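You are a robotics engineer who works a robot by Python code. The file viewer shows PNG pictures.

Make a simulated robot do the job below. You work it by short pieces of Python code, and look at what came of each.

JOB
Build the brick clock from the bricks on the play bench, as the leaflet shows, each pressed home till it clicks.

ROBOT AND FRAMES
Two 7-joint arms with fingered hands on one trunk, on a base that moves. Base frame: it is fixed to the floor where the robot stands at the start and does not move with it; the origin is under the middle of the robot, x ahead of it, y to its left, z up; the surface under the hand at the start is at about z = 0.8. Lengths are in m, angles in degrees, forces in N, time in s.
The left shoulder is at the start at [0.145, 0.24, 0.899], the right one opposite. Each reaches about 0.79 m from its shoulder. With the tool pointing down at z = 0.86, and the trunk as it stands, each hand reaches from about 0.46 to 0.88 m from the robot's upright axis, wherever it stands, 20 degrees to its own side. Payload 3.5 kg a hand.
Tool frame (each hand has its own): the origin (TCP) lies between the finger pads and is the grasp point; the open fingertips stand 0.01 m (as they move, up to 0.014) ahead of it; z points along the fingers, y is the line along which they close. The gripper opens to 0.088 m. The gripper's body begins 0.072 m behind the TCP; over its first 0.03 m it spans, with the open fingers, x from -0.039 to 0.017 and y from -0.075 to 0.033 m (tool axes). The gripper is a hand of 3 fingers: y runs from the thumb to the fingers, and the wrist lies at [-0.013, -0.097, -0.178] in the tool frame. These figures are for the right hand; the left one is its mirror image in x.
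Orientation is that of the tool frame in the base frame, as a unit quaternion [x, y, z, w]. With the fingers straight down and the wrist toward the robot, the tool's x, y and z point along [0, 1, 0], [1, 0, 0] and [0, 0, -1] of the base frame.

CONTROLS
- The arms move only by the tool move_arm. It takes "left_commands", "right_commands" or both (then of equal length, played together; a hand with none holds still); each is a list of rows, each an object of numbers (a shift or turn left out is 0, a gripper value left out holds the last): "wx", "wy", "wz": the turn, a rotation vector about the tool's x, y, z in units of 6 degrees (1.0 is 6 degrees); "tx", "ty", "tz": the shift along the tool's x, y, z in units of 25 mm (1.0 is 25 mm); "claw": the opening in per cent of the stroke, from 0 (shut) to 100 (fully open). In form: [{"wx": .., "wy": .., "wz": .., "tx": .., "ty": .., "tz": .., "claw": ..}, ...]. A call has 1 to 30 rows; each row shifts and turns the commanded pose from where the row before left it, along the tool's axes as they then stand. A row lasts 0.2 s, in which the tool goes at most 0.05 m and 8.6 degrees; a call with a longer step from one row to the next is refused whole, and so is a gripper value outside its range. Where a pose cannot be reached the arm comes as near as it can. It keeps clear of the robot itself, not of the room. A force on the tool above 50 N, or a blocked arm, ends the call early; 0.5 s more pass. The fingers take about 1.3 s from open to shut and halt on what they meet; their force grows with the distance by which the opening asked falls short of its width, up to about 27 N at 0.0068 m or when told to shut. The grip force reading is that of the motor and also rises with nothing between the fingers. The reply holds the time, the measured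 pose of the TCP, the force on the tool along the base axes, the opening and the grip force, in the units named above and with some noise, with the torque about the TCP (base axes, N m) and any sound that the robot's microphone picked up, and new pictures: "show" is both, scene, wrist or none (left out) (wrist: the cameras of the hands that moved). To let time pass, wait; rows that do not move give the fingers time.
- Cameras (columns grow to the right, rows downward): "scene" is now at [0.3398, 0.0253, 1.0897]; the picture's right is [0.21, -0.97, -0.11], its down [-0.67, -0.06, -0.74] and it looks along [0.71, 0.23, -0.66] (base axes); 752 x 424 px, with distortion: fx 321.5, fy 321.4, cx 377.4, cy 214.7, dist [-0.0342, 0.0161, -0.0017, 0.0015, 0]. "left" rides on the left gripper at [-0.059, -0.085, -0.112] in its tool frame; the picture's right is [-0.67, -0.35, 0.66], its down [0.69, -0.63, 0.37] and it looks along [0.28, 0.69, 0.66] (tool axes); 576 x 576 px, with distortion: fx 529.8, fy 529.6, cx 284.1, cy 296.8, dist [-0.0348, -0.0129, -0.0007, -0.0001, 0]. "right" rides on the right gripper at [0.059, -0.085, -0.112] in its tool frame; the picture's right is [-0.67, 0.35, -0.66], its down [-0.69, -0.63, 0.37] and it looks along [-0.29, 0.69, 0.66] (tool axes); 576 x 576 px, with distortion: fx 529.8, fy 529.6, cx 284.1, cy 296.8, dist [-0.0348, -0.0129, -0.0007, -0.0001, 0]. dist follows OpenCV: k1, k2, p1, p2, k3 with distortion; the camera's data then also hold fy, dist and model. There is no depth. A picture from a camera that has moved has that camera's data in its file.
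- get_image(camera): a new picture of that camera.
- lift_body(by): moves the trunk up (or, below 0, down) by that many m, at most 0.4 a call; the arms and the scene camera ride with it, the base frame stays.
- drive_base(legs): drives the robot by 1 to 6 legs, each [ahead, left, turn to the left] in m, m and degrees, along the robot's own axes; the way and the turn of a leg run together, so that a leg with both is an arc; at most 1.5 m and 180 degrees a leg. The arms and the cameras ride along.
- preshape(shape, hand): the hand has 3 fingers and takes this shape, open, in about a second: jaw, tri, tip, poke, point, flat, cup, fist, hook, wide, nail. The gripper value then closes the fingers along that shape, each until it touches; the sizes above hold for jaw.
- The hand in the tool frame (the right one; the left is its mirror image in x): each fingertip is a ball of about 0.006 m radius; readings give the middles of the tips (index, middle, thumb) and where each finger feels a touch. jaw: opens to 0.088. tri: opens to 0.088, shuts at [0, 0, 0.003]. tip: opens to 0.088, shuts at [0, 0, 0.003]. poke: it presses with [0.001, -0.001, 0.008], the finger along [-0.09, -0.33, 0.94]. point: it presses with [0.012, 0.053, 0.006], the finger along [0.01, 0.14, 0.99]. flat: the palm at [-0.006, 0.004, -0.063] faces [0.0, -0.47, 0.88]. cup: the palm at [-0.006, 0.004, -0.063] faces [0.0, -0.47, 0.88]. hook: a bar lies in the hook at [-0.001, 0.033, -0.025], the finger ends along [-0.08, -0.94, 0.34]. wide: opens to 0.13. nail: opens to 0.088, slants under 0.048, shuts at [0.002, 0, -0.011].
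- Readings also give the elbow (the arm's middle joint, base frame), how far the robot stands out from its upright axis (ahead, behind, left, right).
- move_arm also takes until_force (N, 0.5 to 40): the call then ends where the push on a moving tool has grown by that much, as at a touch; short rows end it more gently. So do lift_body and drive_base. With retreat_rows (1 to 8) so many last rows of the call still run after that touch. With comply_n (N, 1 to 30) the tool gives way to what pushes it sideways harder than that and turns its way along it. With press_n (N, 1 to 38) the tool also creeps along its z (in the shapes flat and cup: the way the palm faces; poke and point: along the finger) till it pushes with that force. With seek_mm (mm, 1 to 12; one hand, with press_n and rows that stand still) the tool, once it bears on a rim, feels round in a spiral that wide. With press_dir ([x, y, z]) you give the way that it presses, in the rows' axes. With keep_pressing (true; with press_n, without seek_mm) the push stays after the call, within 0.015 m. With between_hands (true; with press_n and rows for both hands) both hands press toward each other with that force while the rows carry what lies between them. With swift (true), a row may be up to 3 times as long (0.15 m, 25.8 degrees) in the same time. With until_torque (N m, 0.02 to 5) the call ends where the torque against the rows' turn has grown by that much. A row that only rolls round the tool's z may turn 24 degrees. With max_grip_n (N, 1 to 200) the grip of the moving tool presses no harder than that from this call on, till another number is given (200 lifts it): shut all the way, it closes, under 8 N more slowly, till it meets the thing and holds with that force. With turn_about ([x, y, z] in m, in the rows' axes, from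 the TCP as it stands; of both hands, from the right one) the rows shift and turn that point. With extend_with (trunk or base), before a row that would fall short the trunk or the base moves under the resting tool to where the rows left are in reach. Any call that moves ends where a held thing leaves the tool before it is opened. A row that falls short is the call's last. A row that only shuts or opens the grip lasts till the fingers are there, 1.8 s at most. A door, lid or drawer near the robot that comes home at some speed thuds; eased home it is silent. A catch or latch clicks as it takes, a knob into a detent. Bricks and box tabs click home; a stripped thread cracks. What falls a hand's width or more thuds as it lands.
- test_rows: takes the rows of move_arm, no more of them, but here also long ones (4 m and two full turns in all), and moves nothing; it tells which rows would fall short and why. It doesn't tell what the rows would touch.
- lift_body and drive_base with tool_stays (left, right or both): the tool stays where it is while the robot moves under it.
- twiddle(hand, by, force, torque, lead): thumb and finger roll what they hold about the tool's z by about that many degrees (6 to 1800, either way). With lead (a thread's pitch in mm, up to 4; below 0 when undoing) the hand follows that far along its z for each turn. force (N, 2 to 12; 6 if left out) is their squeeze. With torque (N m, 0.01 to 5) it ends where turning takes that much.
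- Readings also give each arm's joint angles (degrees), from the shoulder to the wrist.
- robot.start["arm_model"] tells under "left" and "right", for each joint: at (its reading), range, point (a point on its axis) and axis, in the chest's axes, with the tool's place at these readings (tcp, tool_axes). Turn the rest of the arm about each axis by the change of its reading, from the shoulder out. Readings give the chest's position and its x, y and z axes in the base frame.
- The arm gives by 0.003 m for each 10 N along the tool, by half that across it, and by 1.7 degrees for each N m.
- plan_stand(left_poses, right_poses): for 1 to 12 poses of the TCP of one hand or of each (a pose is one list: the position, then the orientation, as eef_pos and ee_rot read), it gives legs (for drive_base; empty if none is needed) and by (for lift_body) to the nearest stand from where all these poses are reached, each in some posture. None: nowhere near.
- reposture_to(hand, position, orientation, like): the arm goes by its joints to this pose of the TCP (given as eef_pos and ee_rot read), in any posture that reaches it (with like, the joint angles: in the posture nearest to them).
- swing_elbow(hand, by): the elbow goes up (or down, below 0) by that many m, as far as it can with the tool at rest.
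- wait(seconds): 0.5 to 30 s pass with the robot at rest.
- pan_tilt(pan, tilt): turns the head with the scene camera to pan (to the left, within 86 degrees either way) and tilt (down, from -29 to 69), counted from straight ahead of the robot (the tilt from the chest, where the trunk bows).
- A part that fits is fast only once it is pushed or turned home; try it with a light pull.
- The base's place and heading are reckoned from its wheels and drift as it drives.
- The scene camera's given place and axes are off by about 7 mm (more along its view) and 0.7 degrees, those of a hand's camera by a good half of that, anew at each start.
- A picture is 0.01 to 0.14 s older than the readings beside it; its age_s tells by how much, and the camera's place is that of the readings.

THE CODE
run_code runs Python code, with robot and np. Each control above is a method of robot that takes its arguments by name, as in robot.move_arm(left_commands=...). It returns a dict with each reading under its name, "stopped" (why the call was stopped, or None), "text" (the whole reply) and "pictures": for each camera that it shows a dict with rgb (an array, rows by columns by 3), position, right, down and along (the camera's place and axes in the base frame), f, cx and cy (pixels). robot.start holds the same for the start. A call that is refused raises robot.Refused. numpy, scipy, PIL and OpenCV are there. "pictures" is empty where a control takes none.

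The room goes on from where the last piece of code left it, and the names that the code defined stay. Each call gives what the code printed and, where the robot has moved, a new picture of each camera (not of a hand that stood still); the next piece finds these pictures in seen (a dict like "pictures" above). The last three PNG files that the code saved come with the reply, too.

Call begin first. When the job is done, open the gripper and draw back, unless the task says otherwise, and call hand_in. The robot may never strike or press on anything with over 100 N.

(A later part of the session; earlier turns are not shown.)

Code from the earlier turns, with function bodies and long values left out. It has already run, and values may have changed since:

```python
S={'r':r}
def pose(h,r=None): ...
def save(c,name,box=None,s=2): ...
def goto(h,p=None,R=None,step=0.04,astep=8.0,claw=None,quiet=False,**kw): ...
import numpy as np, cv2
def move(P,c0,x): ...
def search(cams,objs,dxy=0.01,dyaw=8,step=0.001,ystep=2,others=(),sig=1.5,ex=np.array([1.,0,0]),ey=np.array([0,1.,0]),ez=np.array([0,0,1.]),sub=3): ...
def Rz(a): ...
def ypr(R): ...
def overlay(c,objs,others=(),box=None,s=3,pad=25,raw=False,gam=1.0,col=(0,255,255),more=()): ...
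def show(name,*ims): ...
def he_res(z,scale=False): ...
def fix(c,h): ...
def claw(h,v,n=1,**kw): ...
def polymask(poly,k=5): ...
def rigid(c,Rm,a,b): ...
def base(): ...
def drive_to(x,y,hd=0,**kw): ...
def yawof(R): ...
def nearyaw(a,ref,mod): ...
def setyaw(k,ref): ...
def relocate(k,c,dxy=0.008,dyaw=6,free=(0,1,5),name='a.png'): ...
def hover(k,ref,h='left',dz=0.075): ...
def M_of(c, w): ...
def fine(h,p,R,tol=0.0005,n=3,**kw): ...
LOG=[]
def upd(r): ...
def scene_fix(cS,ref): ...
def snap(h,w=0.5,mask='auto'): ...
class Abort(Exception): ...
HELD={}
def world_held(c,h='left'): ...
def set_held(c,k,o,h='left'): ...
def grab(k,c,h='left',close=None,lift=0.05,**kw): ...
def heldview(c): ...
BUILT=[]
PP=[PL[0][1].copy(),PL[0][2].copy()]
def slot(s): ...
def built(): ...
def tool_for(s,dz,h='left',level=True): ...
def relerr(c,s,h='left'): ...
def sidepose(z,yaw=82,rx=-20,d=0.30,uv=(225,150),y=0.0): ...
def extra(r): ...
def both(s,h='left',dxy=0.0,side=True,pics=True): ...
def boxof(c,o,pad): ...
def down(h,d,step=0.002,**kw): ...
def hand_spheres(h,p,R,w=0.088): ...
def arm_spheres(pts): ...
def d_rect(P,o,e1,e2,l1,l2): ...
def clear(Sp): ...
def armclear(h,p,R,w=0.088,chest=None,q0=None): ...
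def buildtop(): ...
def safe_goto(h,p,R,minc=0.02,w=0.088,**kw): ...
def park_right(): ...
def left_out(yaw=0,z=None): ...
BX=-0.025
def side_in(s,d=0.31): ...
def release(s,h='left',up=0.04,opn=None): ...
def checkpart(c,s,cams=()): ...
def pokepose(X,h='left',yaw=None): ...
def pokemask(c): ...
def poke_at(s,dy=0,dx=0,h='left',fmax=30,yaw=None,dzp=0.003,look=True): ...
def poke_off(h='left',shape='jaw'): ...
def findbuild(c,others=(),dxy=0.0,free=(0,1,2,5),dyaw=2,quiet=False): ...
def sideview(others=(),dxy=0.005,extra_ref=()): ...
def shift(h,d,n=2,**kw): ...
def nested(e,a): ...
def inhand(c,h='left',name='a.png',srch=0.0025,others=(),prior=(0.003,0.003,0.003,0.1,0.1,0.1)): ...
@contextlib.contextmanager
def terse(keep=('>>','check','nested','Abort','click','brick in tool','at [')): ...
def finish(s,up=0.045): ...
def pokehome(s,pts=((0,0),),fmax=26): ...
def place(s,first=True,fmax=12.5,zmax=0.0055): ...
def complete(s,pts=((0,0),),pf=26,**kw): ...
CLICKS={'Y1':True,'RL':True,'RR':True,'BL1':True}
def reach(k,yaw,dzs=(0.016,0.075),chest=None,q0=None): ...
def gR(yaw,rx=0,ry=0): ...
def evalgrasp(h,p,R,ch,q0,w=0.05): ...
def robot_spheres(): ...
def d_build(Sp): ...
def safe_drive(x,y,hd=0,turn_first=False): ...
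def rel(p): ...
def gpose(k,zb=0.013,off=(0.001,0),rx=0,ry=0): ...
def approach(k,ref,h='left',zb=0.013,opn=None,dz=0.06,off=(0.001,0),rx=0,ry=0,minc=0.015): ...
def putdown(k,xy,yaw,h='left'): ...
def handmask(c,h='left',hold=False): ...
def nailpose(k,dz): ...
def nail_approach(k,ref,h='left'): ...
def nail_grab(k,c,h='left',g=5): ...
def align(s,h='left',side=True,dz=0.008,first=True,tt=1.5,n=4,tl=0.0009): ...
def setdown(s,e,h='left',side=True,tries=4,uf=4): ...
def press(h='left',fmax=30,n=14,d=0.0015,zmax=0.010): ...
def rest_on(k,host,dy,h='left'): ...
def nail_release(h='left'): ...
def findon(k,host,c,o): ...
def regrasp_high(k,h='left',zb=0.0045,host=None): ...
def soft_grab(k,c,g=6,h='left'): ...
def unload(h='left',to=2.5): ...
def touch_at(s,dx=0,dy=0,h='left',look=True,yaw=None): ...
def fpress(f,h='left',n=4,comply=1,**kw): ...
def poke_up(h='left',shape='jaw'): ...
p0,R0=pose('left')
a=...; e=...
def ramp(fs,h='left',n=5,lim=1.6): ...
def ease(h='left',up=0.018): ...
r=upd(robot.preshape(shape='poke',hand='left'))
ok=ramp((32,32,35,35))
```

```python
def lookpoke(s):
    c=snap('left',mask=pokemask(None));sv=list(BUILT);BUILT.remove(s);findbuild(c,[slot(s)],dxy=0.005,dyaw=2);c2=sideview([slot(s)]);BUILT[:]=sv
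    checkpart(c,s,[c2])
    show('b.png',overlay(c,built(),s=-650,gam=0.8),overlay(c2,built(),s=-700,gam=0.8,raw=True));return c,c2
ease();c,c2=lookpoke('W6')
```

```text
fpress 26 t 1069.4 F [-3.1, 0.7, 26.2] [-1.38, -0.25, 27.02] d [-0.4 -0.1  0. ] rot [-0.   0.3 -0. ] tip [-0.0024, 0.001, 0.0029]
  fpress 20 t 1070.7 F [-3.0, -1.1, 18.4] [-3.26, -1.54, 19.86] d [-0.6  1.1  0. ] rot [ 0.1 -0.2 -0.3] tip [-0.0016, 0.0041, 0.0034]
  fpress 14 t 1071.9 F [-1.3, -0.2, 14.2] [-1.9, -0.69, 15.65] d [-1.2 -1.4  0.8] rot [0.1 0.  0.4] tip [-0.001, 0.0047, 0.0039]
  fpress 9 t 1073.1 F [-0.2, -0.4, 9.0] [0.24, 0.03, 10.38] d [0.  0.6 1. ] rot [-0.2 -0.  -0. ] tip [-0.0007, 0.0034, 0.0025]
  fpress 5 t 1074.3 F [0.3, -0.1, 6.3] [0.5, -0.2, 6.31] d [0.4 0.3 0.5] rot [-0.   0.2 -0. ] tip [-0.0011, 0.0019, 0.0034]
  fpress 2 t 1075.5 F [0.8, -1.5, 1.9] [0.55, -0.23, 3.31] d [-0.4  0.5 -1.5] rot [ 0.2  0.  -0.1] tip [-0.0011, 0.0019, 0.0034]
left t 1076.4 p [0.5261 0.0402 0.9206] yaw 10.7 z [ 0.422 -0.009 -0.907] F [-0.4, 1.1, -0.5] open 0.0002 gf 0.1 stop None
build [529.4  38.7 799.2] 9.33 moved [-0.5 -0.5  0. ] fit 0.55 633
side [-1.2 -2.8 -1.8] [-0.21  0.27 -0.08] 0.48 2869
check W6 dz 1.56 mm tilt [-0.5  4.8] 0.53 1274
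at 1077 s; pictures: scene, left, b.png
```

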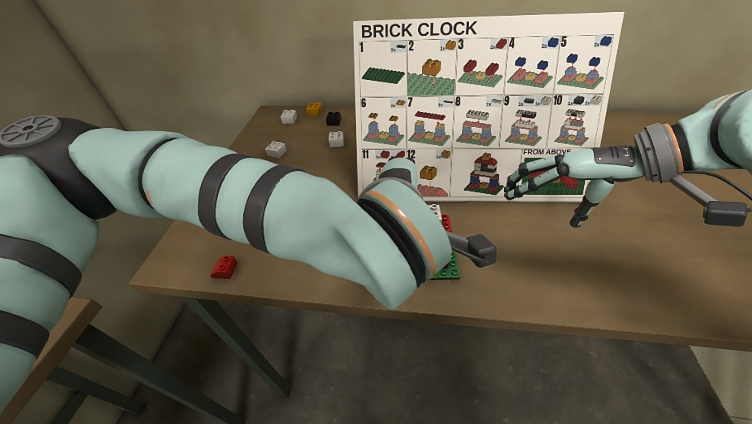

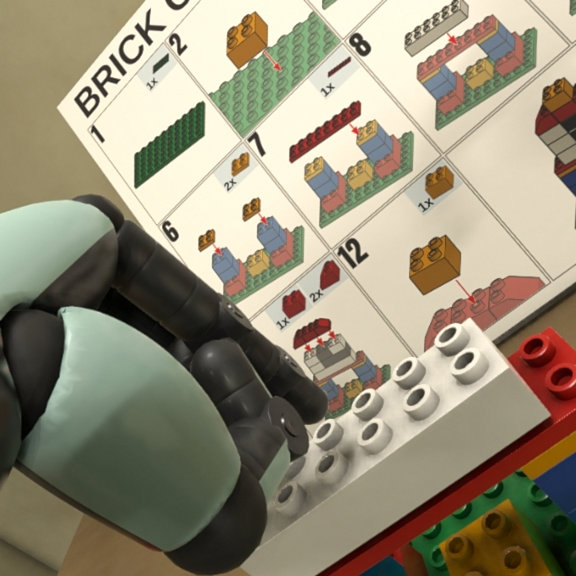

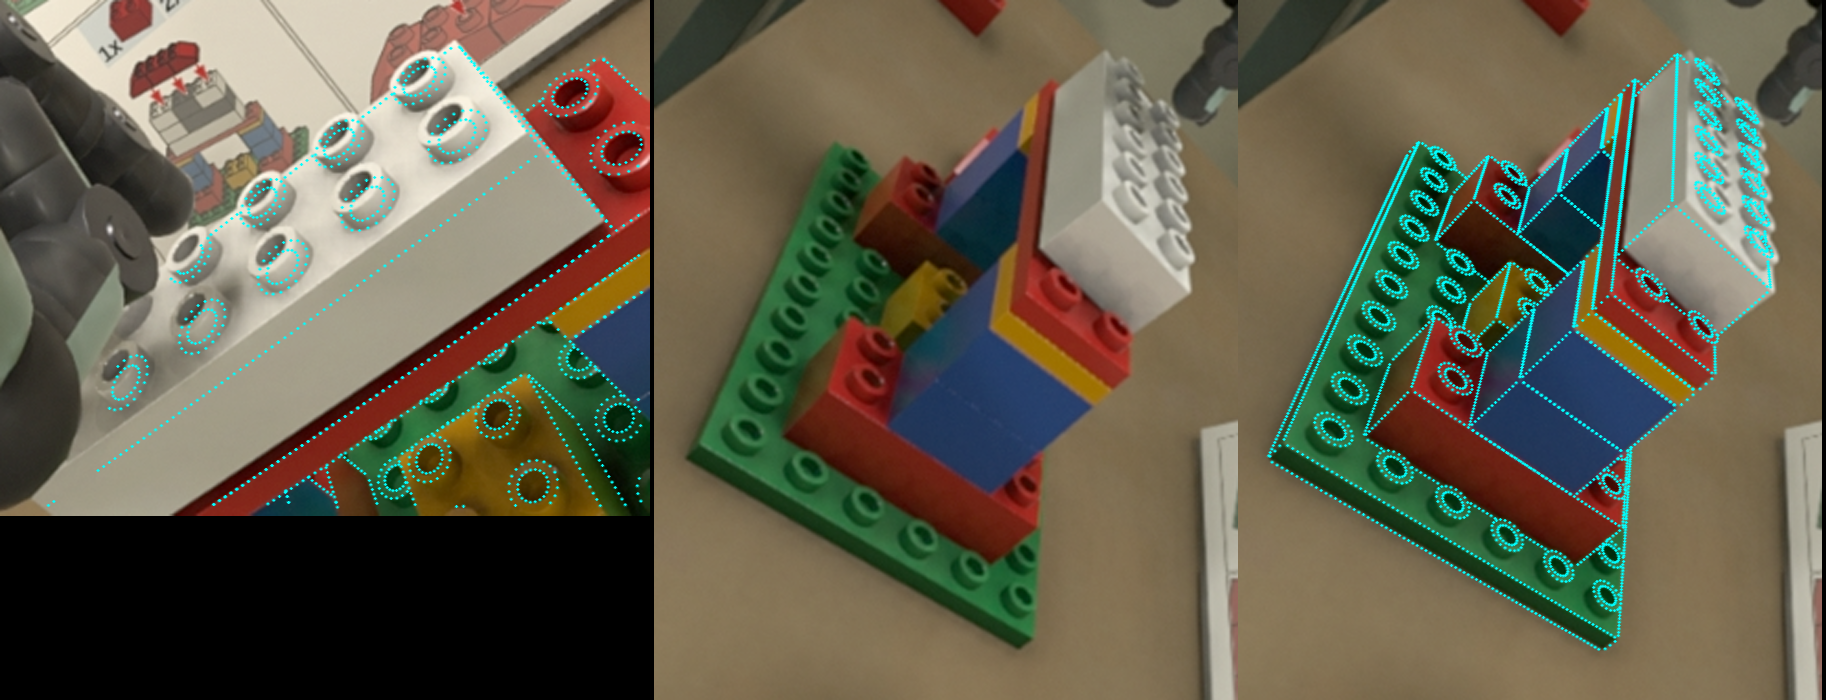

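```python
touch_at('W6',-0.0065,0,look=False)
ok=ramp((5,9,13,17,20,23,26,29));print(ok)
```

```text
fine 1 [-0.6  0.1  1.7] [-0.1  -0.14 -0.03] F [-0.2, -0.1, 0.2] None
  >> stopped in row 12 (left hand): the force on the tool changed by as much as was asked; the commanded pose now lies on the row's line, as far along as the tool got
left t 1083.2 p [0.5218 0.0393 0.907 ] yaw 10.6 z [ 0.318 -0.02  -0.948] F [0.2, 0.2, 0.3] open 0.0002 gf 0.0 stop stopped in row 12 (left hand): the force on the tool changed by as much as was asked; the commanded pose now lies on the row's line, as far along as the tool got
  tip vs top [ 1.  -0.3  3.8]
  fpress 5 t 1084.5 F [0.8, -0.6, 5.3] [0.71, -0.14, 3.63] d [ 0.4 -0.1 -0.7] rot [ 0.  -0.2  0. ] tip [-0.0021, 0.0003, 0.0019]
  fpress 9 t 1086.0 F [-0.5, 1.0, 7.4] [0.26, -0.37, 7.06] d [-0.7  0.7 -1. ] rot [-0.1 -0.1 -0. ] tip [-0.0022, 0.0014, 0.0035]
  fpress 13 t 1087.2 F [-0.5, -0.1, 13.3] [-1.0, -0.47, 11.67] d [-0.2  0.  -0.3] rot [ 0.  -0.2  0. ] tip [-0.0022, 0.0014, 0.0035]
  fpress 17 t 1088.5 F [-0.1, -0.5, 17.4] [-0.15, -0.08, 16.78] d [0.1 0.  0. ] rot [-0.1 -0.1 -0. ] tip [-0.0022, 0.0014, 0.0035]
  fpress 20 t 1090.0 F [1.7, 0.6, 22.6] [0.71, -0.03, 19.08] d [ 0.1  0.1 -0.1] rot [ 0.2 -0.2  0.1] tip [-0.0022, 0.0014, 0.0035]
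  fpress 23 t 1091.5 F [2.0, 5.9, 22.0] [2.14, 1.54, 21.49] d [ 1.9  0.8 -1.2] rot [-0.1 -0.4  0.2] tip [-0.0031, -0.0039, 0.0003]
  fpress 23 t 1093.5 F [2.1, 0.1, 22.7] [2.49, -0.01, 22.82] d [ 1.5  0.  -0.1] rot [-0.3  0.2 -0. ] tip [-0.0031, -0.0079, -0.0008]
  fpress 23 t 1096.0 F [0.8, 0.8, 22.4] [-0.59, 0.54, 22.73] d [-0.1 -0.1  0. ] rot [-0.1  0.2 -0.2] tip [-0.0029, -0.0068, -0.0004]
  fpress 26 t 1097.2 F [0.6, 0.3, 25.9] [0.23, 0.44, 25.04] d [ 0.1  0.1 -0.2] rot [-0.1 -0.1 -0. ] tip [-0.0029, -0.0068, -0.0004]
  fpress 29 t 1098.5 F [0.5, -0.1, 30.0] [1.31, 0.51, 28.65] d [-0.1  0.  -0.1] rot [-0.4  0.4 -0.3] tip [-0.0029, -0.0068, -0.0004]
False
at 1099 s; pictures: scene, left
```

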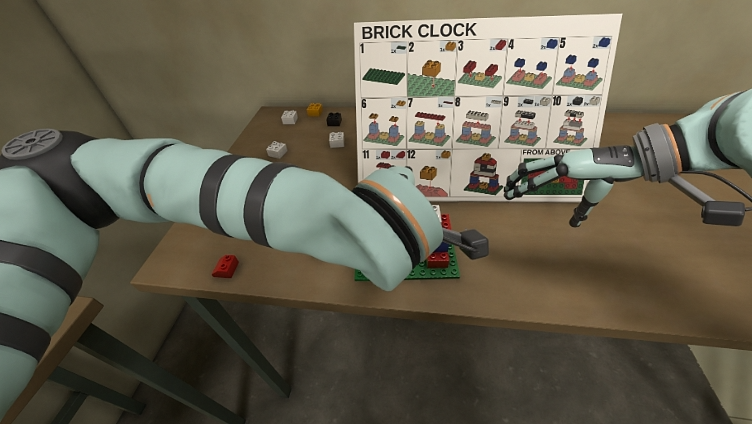

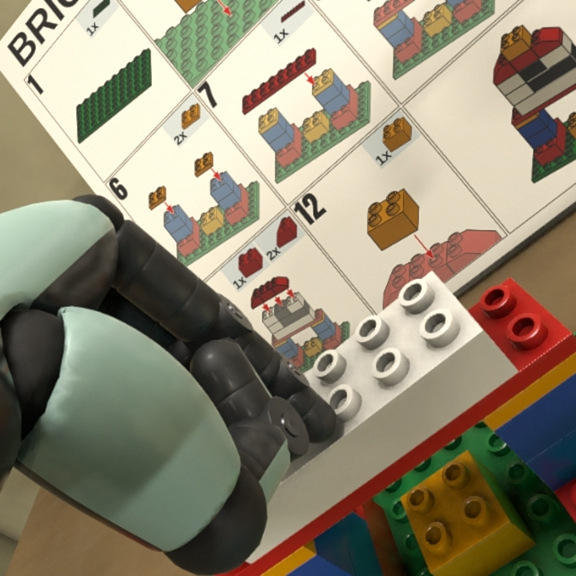

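```python
with terse(): ease()
c,c2=lookpoke('W6')
```

```text
build [531.6  40.1 798.4] 11.39 moved [ 2.3  1.4 -0.7] fit 0.17 880
side [-3.2 -5.7 -0.6] [-0.1   0.1   0.44] 0.1 2954
check W6 dz 1.85 mm tilt [ 1.3 -0.8] 0.08 1273
at 1111 s; pictures: scene, left, b.png
```

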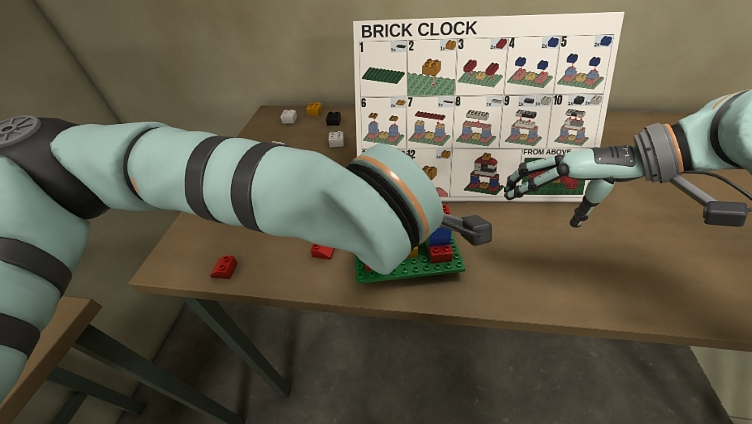

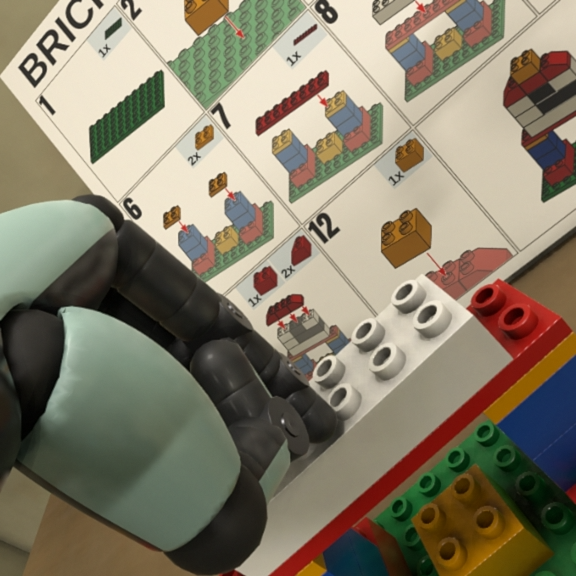

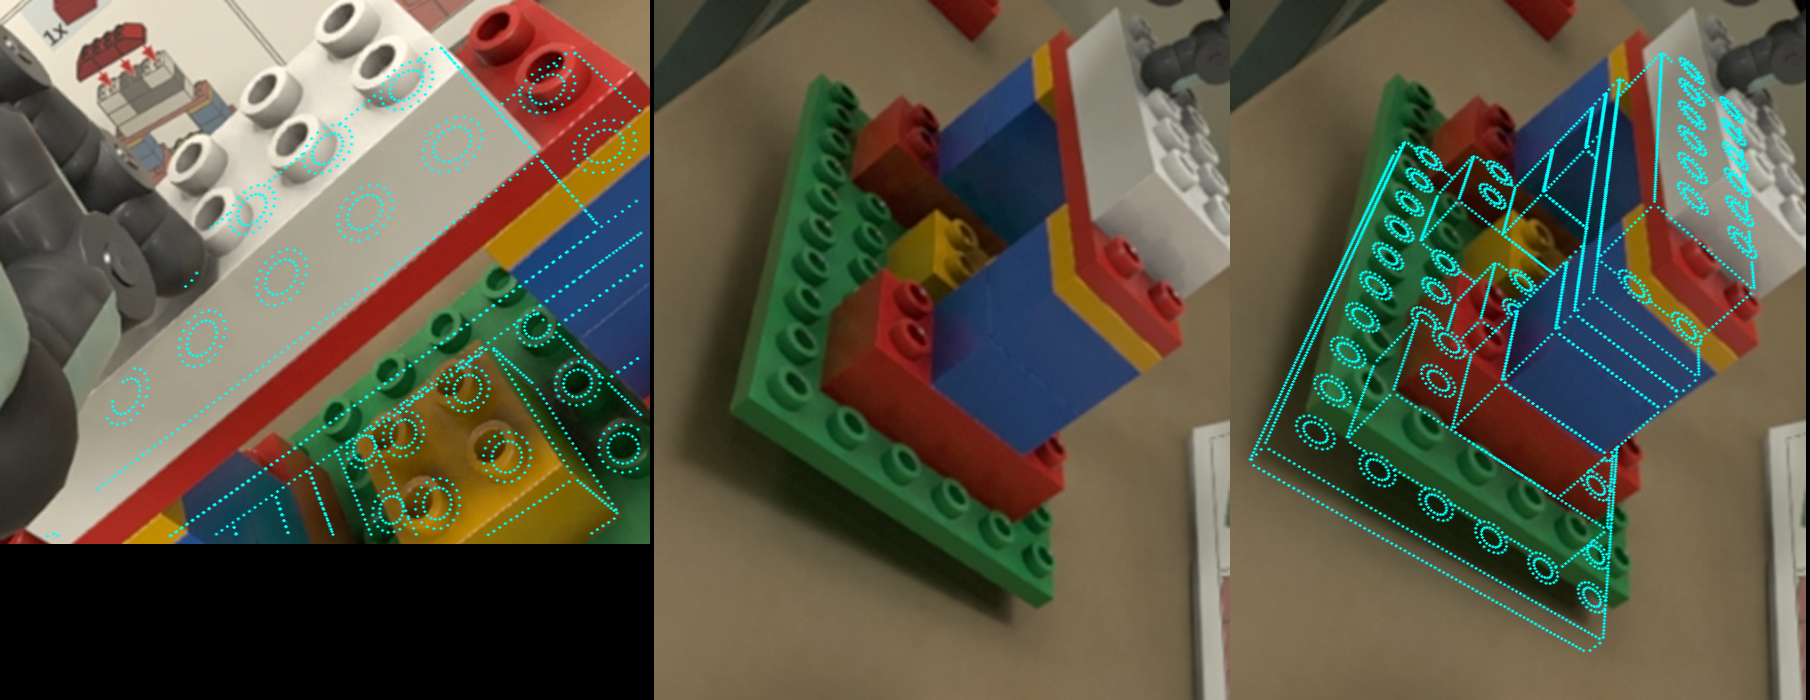

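```python
for x in LOG[-10:]: print(x.get('clock'),x.get('left_wrist_force'),x.get('left_eef_pos'),x.get('left_fingertips')[0],x.get('left_touch'))
r=down('left',0.010,step=0.001,until_force=3)
c=snap('left',mask=pokemask(None));print(S['r']['left_mean force'],S['r']['left_fingertips'],S['r'].get('left_touch'))
c2=snap('right');save(c2,'b.png',box=(0,60,330,420),s=2)
```

```text
1098.5 [0.5, -0.1, 30.0] [0.5247, 0.0407, 0.9028] [-0.0029, -0.0068, -0.0004] [[-0.0032, -0.0048, 0.0042], None, None]
1100.0 [1.4, -0.1, 26.2] [0.525, 0.0408, 0.9029] [-0.0024, -0.0078, -0.0017] [[-0.0025, -0.0065, 0.0043], None, None]
1101.5 [0.7, 0.8, 21.8] [0.525, 0.0408, 0.903] [-0.0024, -0.0078, -0.0017] [[-0.0026, -0.0056, 0.0029], None, None]
1102.8 [-0.2, -0.8, 12.5] [0.5255, 0.0409, 0.9029] [-0.0024, -0.0078, -0.0017] [[-0.003, -0.0064, 0.0031], None, None]
1104.2 [-0.7, 0.1, 10.7] [0.5254, 0.0409, 0.9028] [-0.0024, -0.0078, -0.0017] [[-0.004, -0.0053, 0.0027], None, None]
1105.6 [0.0, -0.5, 4.0] [0.5252, 0.0407, 0.903] [-0.0025, -0.0066, -0.001] [[-0.0028, -0.0047, 0.0031], None, None]
1106.9 [0.3, -0.3, 2.1] [0.5254, 0.0414, 0.9032] [-0.0025, -0.0066, -0.001] [[-0.0015, -0.0048, 0.0024], None, None]
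1108.0 [0.7, -0.4, -2.4] [0.5256, 0.0419, 0.9207] [-0.0028, -0.0077, -0.0022] [[-0.0029, -0.0058, 0.0035], None, None]
1108.6 [-0.3, 0.4, -0.5] [0.5256, 0.042, 0.9207] [-0.0035, -0.0072, -0.001] [[-0.0031, -0.0059, 0.0033], None, None]
1110.7 [0.1, 0.3, -0.8] [0.5256, 0.042, 0.9205] [-0.0035, -0.0072, -0.001] [[-0.0016, -0.005, 0.0028], None, None]
left t 1114.1 p [0.5242 0.0416 0.9099] yaw 9.4 z [ 0.307 -0.04  -0.951] F [0.1, -0.7, 0.4] open 0.0002 gf 0.0 stop None
[-0.17, -0.09, 0.07] [[-0.003, -0.0016, 0.0016], [0.0072, -0.0021, -0.04], [-0.005, -0.0028, -0.0338]] None
at 1115 s; pictures: scene, left, b.png
```

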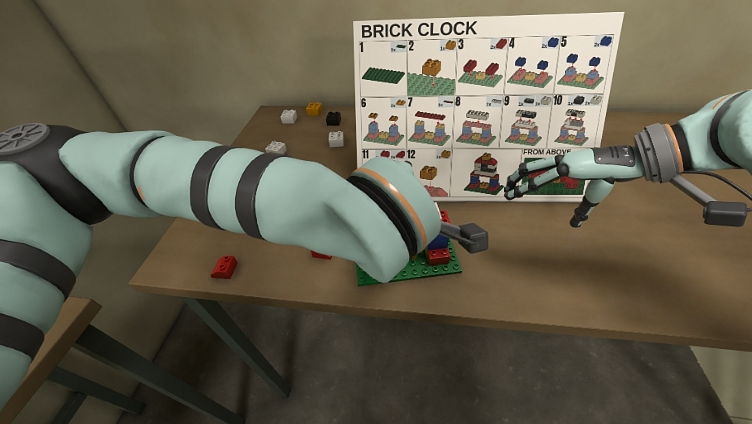

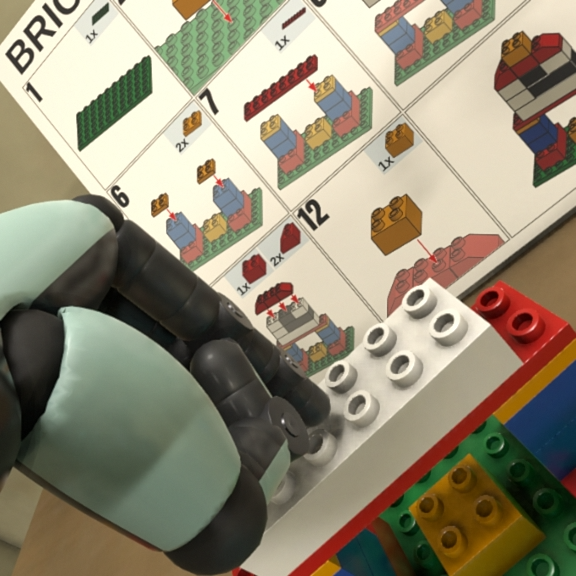

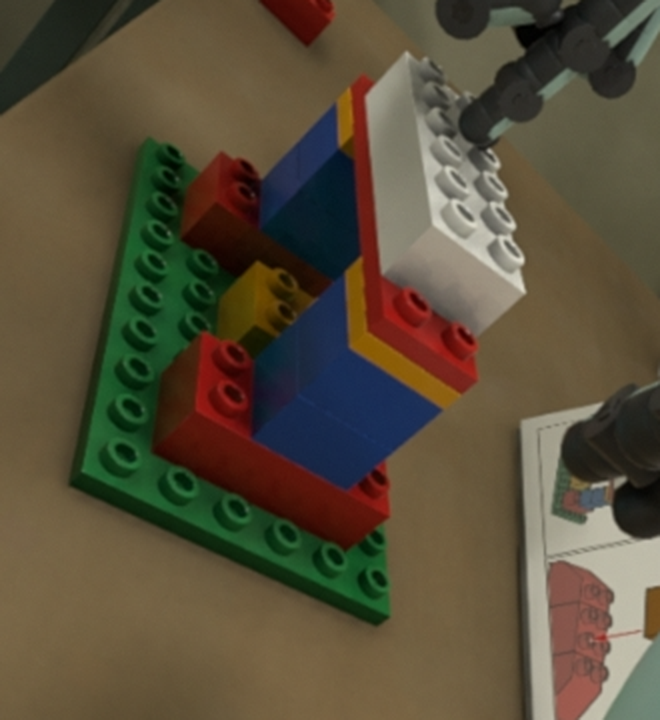

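```python
down('left',-0.015,step=0.003)
poke_up(shape=None)
def widefind(c,dxy=0.02,dyaw=14):
    o,sc=search([c],built(),dxy=dxy,step=0.001,dyaw=dyaw,ystep=2);PP[0],PP[1]=o[0][1],o[0][2];print('wide',sc);return findbuild(c)
c=snap('left',mask=pokemask(None));widefind(c)
c2=sideview();checkpart(c,'W6',[c2]);checkpart(c,'P8',[c2])
show('b.png',overlay(c,built(),s=-650,gam=0.8),overlay(c2,built(),s=-700,gam=0.8,raw=True))
```

```text
left t 1116.7 p [0.5256 0.0403 0.9244] yaw 9.4 z [ 0.307 -0.04  -0.951] F [-0.5, 0.1, 0.3] open 0.0002 gf 0.1 stop None
wide 0.6604711093947366
build [529.8  39.3 798.6] 16.08 moved [ 0.4  0.6 -0.6] fit 0.51 2113
side [-1.3 -1.4 -1.5] [0.03 0.04 0.14] 0.49 3615
check W6 dz 0.27 mm tilt [ 0.7 -1.3] 0.61 1565
check P8 dz -0.28 mm tilt [-0.1  0.8] 0.63 713
at 1119 s; pictures: scene, left, b.png
```

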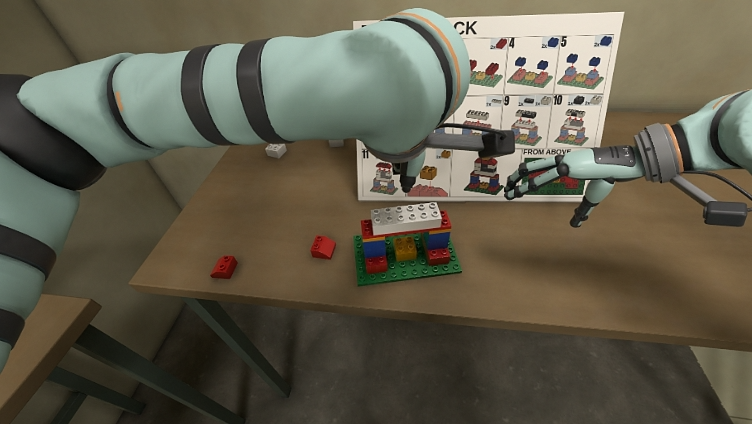

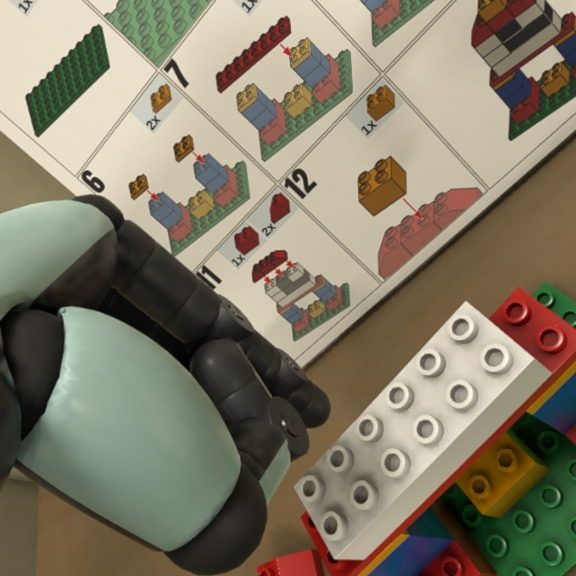

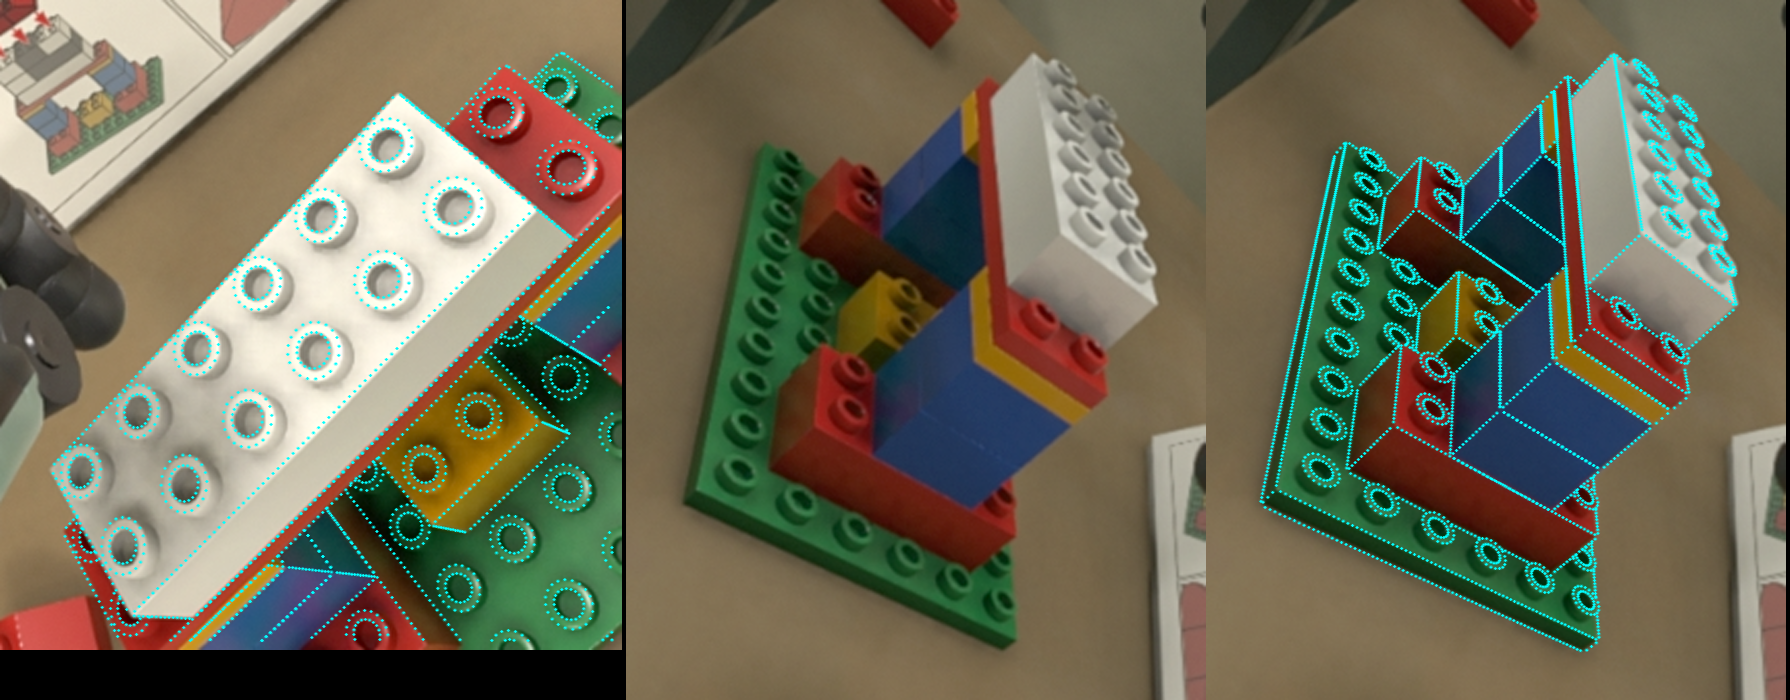

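```python
def ease(h='left',up=0.018):
    f=S['r'][h+'_wrist_force'][2]
    for g in (26,20,14,9,5,2):
        if g<f-2: fpress(g,h,n=5)
    for i in range(3):
        r=down(h,-0.002,step=0.001);r=upd(robot.wait(seconds=0.5));extra(r)
        print('  lift',r[h+'_mean force'],r.get(h+'_touch'))
        if not r.get(h+'_touch'): break
    else: raise Abort('finger still touching')
    down(h,-up+0.004,step=0.004)
touch_at('W6',0.008,0.024)
c2=snap('right',w=0);save(c2,'a.png',box=(100,60,330,260),s=3)
ok=ramp((5,9,13,17,20,23,26));print(ok)
```

```text
build [529.9  38.  798.8] 16.04 moved [ 0.1 -1.3  0.2] fit 0.53 359
fine 1 [ 1.6  0.2 -0. ] [-0.17  0.11 -0.39] F [-0.5, -0.8, 0.4] None
  >> stopped in row 9 (left hand): the force on the tool changed by as much as was asked; the commanded pose now lies on the row's line, as far along as the tool got
left t 1124.8 p [0.5315 0.0661 0.9086] yaw 17.0 z [ 0.314  0.017 -0.949] F [0.8, 0.2, 1.3] open 0.0002 gf 0.1 stop stopped in row 9 (left hand): the force on the tool changed by as much as was asked; the commanded pose now lies on the row's line, as far along as the tool got
  tip vs top [2.5 0.2 6.1]
  fpress 5 t 1126.0 F [0.0, 0.2, 5.0] [0.16, -0.15, 3.47] d [-0.4 -0.2 -2. ] rot [-0.1 -0.1  0.1] tip [-0.0022, 0.0006, 0.0022]
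  fpress 9 t 1127.5 F [-1.5, 0.3, 8.9] [-0.73, -0.21, 7.57] d [ 0.  0. -1.] rot [ 0.1 -0.1 -0.1] tip [-0.0019, 0.0019, 0.0032]
  fpress 13 t 1129.0 F [0.7, 0.5, 13.1] [0.67, 0.35, 11.83] d [0.4 0.3 0.1] rot [-0.1 -0.2 -0.2] tip [-0.002, 0.0, 0.0035]
  fpress 17 t 1130.2 F [1.2, 0.0, 16.3] [1.06, 0.41, 16.41] d [-0.3 -0.1 -0.4] rot [ 0.1 -0.2  0.3] tip [-0.002, 0.0, 0.0035]
  >> heard: click
  fpress 20 t 1131.4 F [0.6, 0.0, 18.9] [1.11, 0.87, 18.55] d [0.8 0.7 0.1] rot [-0.1 -0.1 -0. ] tip [-0.0031, 0.0007, 0.0025]
True
at 1131 s; pictures: scene, left, a.png
```

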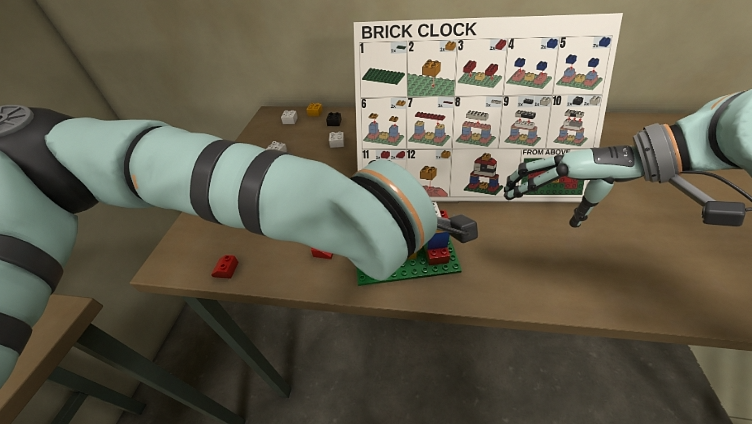

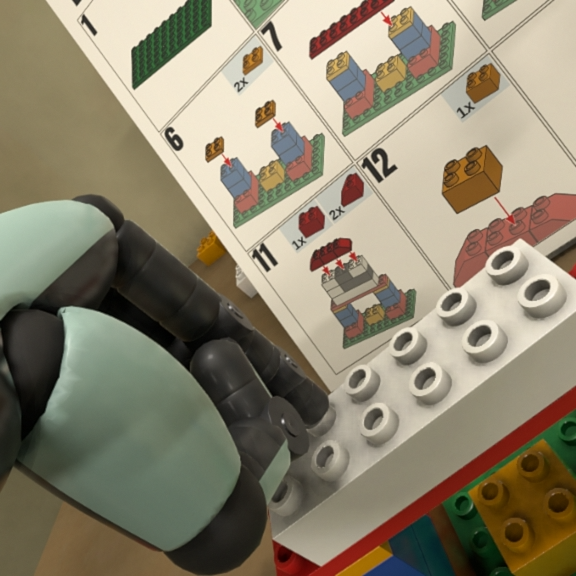

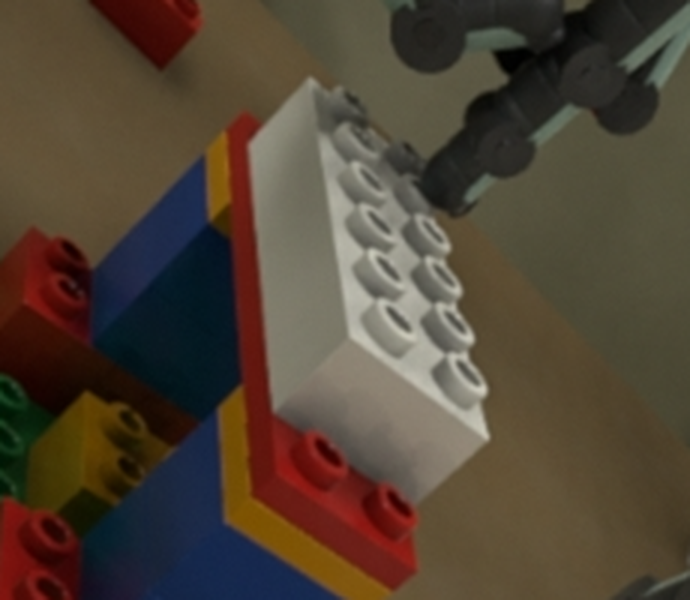

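```python
CLICKS['W6']=True
with terse(keep=('>>','lift')): ease()
poke_up()
c=snap('left');findbuild(c,dxy=0.005);c2=sideview();checkpart(c,'W6',[c2])
show('b.png',overlay(c,built(),s=-650,gam=0.8),overlay(c2,built(),s=-700,gam=0.8))
left_out(0);park_right()
```

```text
lift [-0.7, -0.13, 0.5] [[-0.0011, 0.0015, 0.0081], None, None]
  lift [-0.16, 0.14, 0.13] None
build [530.1  41.6 799.9] 16.03 moved [0.2 3.6 1.1] fit 0.64 1268
side [-1.9 -4.6 -2.9] [0.02 0.09 0.  ] 0.51 3613
check W6 dz 0.10 mm tilt [ 0.2 -0.2] 0.66 1411
at 1155 s; pictures: scene, right, left, b.png
```

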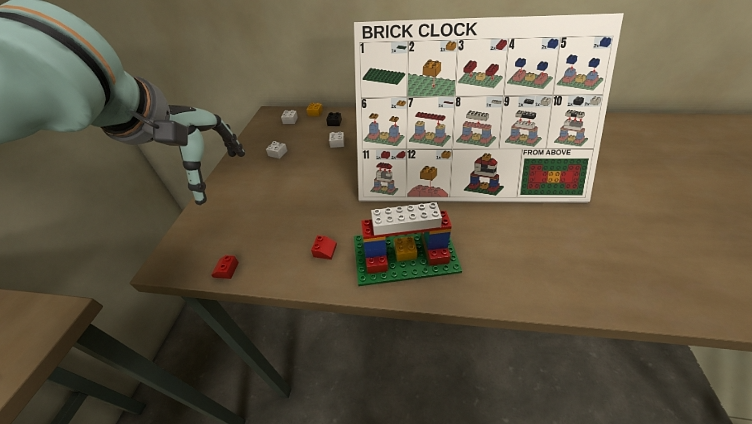

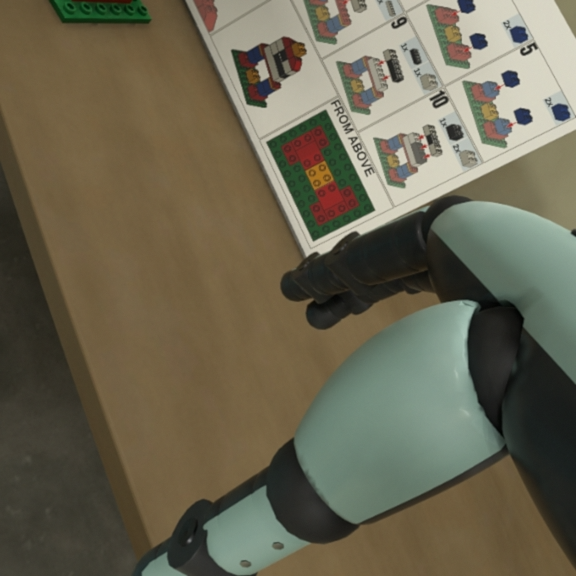

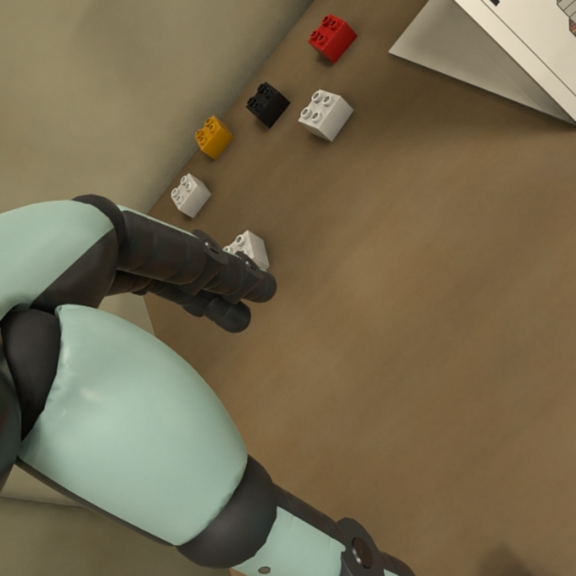

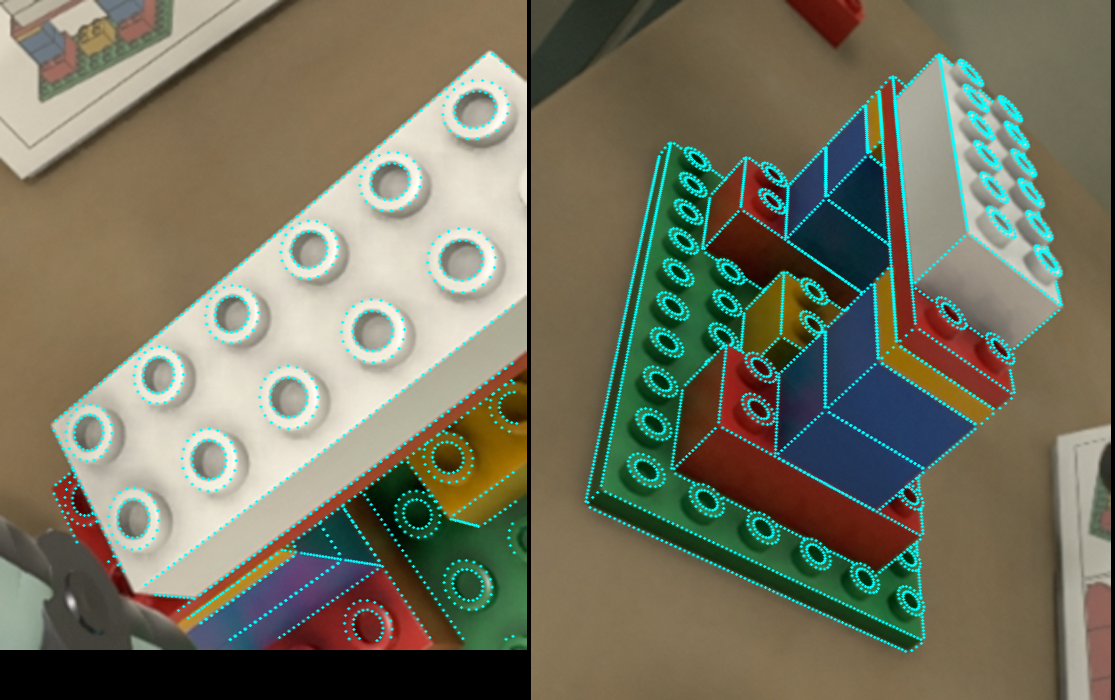

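```python
claw('left',57,max_grip_n=200)
safe_drive(0.10,0,0)
with terse(): c=approach('Wa',-12.6,zb=0.012)
c=grab('Wa',c)
left_out(12);safe_drive(BX,0,0)
```

```text
drive clearance {'leaf': 0.129, 'wall': 0.31, 'prop': 0.219, 'table': 0.151, 'build': 0.173}
base [0.1001, 0.0044, -0.1] None
Wa at [0.7759 0.3595 0.7985] yaw -12.5 moved [0.9 0.2 0. ] sc 0.72 0.71 336
Wa at [0.775  0.359  0.7985] yaw -12.6 moved [-0.9 -0.5  0. ] sc 0.67 0.64 304
Wa at [0.7775 0.3585 0.7985] yaw -12.7 moved [ 2.5 -0.5  0. ] sc 0.68 0.67 286
brick in tool [ 0.1  2.7 16.7] tips [[-0.0046, 0.0308, 0.003], [0.0095, 0.0312, 0.0033], [0.0, -0.0317, 0.0026]]
left t 1169.6 p [0.7748 0.3578 0.8147] yaw -12.5 z [ 0.006 -0.001 -1.   ] F [0.0, -0.6, -0.1] open 0.0235 gf 25.4 stop None
[[-0.0015, 0.0187, 0.003], [0.0106, 0.018, 0.0032], [-0.0019, -0.0195, 0.0017]]
left t 1171.1 p [0.7751 0.359  0.8644] yaw -12.5 z [ 0.006 -0.001 -1.   ] F [-0.2, -0.1, -0.5] open 0.0233 gf 20.3 stop None
in hand Wa [ 2.1 -0.4 15.8] ypr [1.  0.4 0.2] fit 0.66 245
[[-0.0037, 0.0186, 0.0028], [0.0096, 0.018, 0.0021], [-0.0005, -0.0201, 0.0021]]
drive clearance {'leaf': 0.148, 'wall': 0.311, 'prop': 0.229, 'table': 0.151, 'build': 0.18}
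base [-0.0285, 0.0002, -0.2] None
at 1176 s; pictures: scene, right, left, a.png
```

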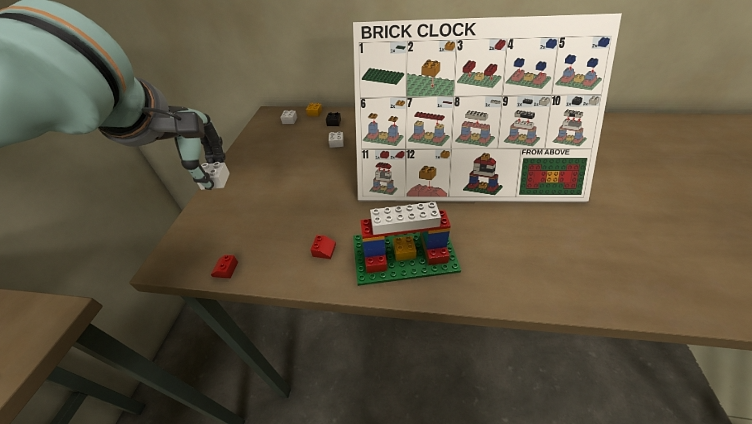

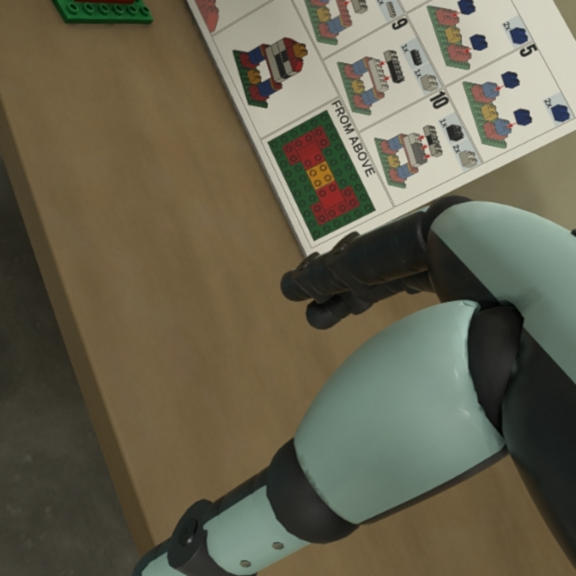

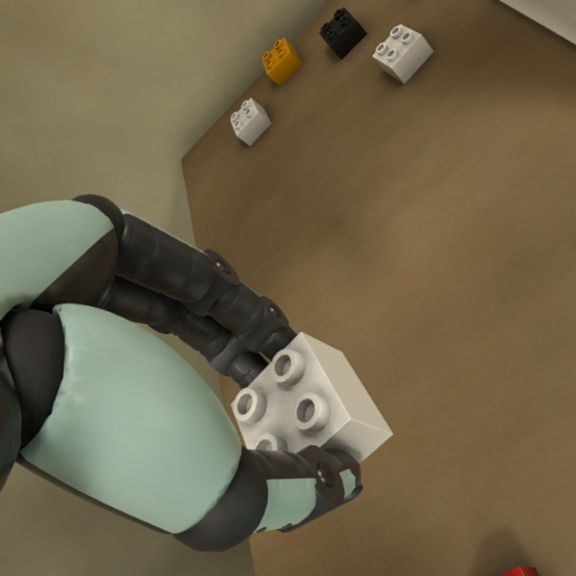

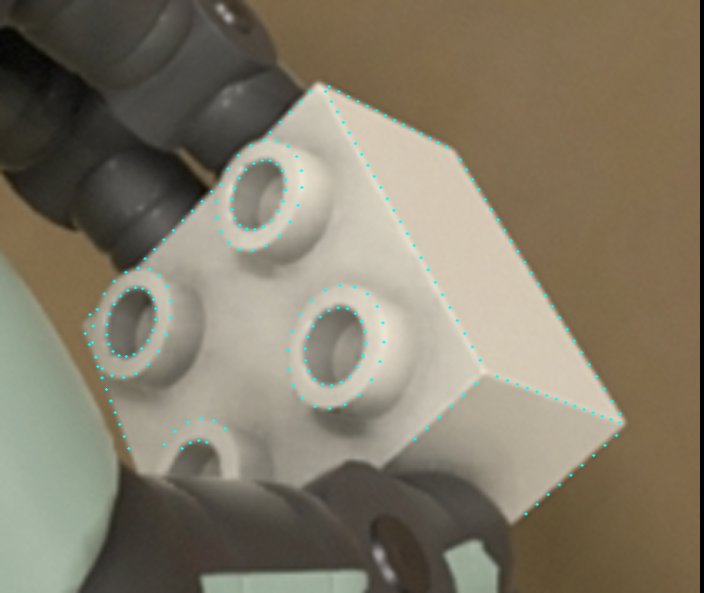

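```python
with terse(keep=('>>','nested','build','side')): c,e,a=align('W9')
print('aligned',np.round(e*1000,1),np.round(a,1))
with terse(): c,e,a=setdown('W9',e,uf=3)
print('set',np.round(e*1000,1),np.round(a,1),'in tool',np.round(HELD['left'][2]*1000,1))
```

```text
build [529.7  39.4 799.1] 16.06 moved [-0.4 -2.2 -0.8] fit 0.6 1468
build [529.9  38.1 799.9] 16.07 moved [ 0.2 -1.3  0.8] fit 0.59 1558
side [-2.2 -1.9 -2.5] [0.05 0.19 0.01] 0.51 3585
build [529.5  38.5 797.6] 15.97 moved [-0.4  0.4 -2.3] fit 0.56 1580
side [-1.8 -2.1 -0.3] [ 0.13  0.21 -0.01] 0.51 3558
aligned [-0.3  0.3  7.6] [-1.4  0.2  0.5]
nested True
set [0.1 0.2 3.4] [-0.2  0.   0.9] in tool [ 0.7 -2.4 16.6]
at 1189 s; pictures: scene, right, left, a.png
```

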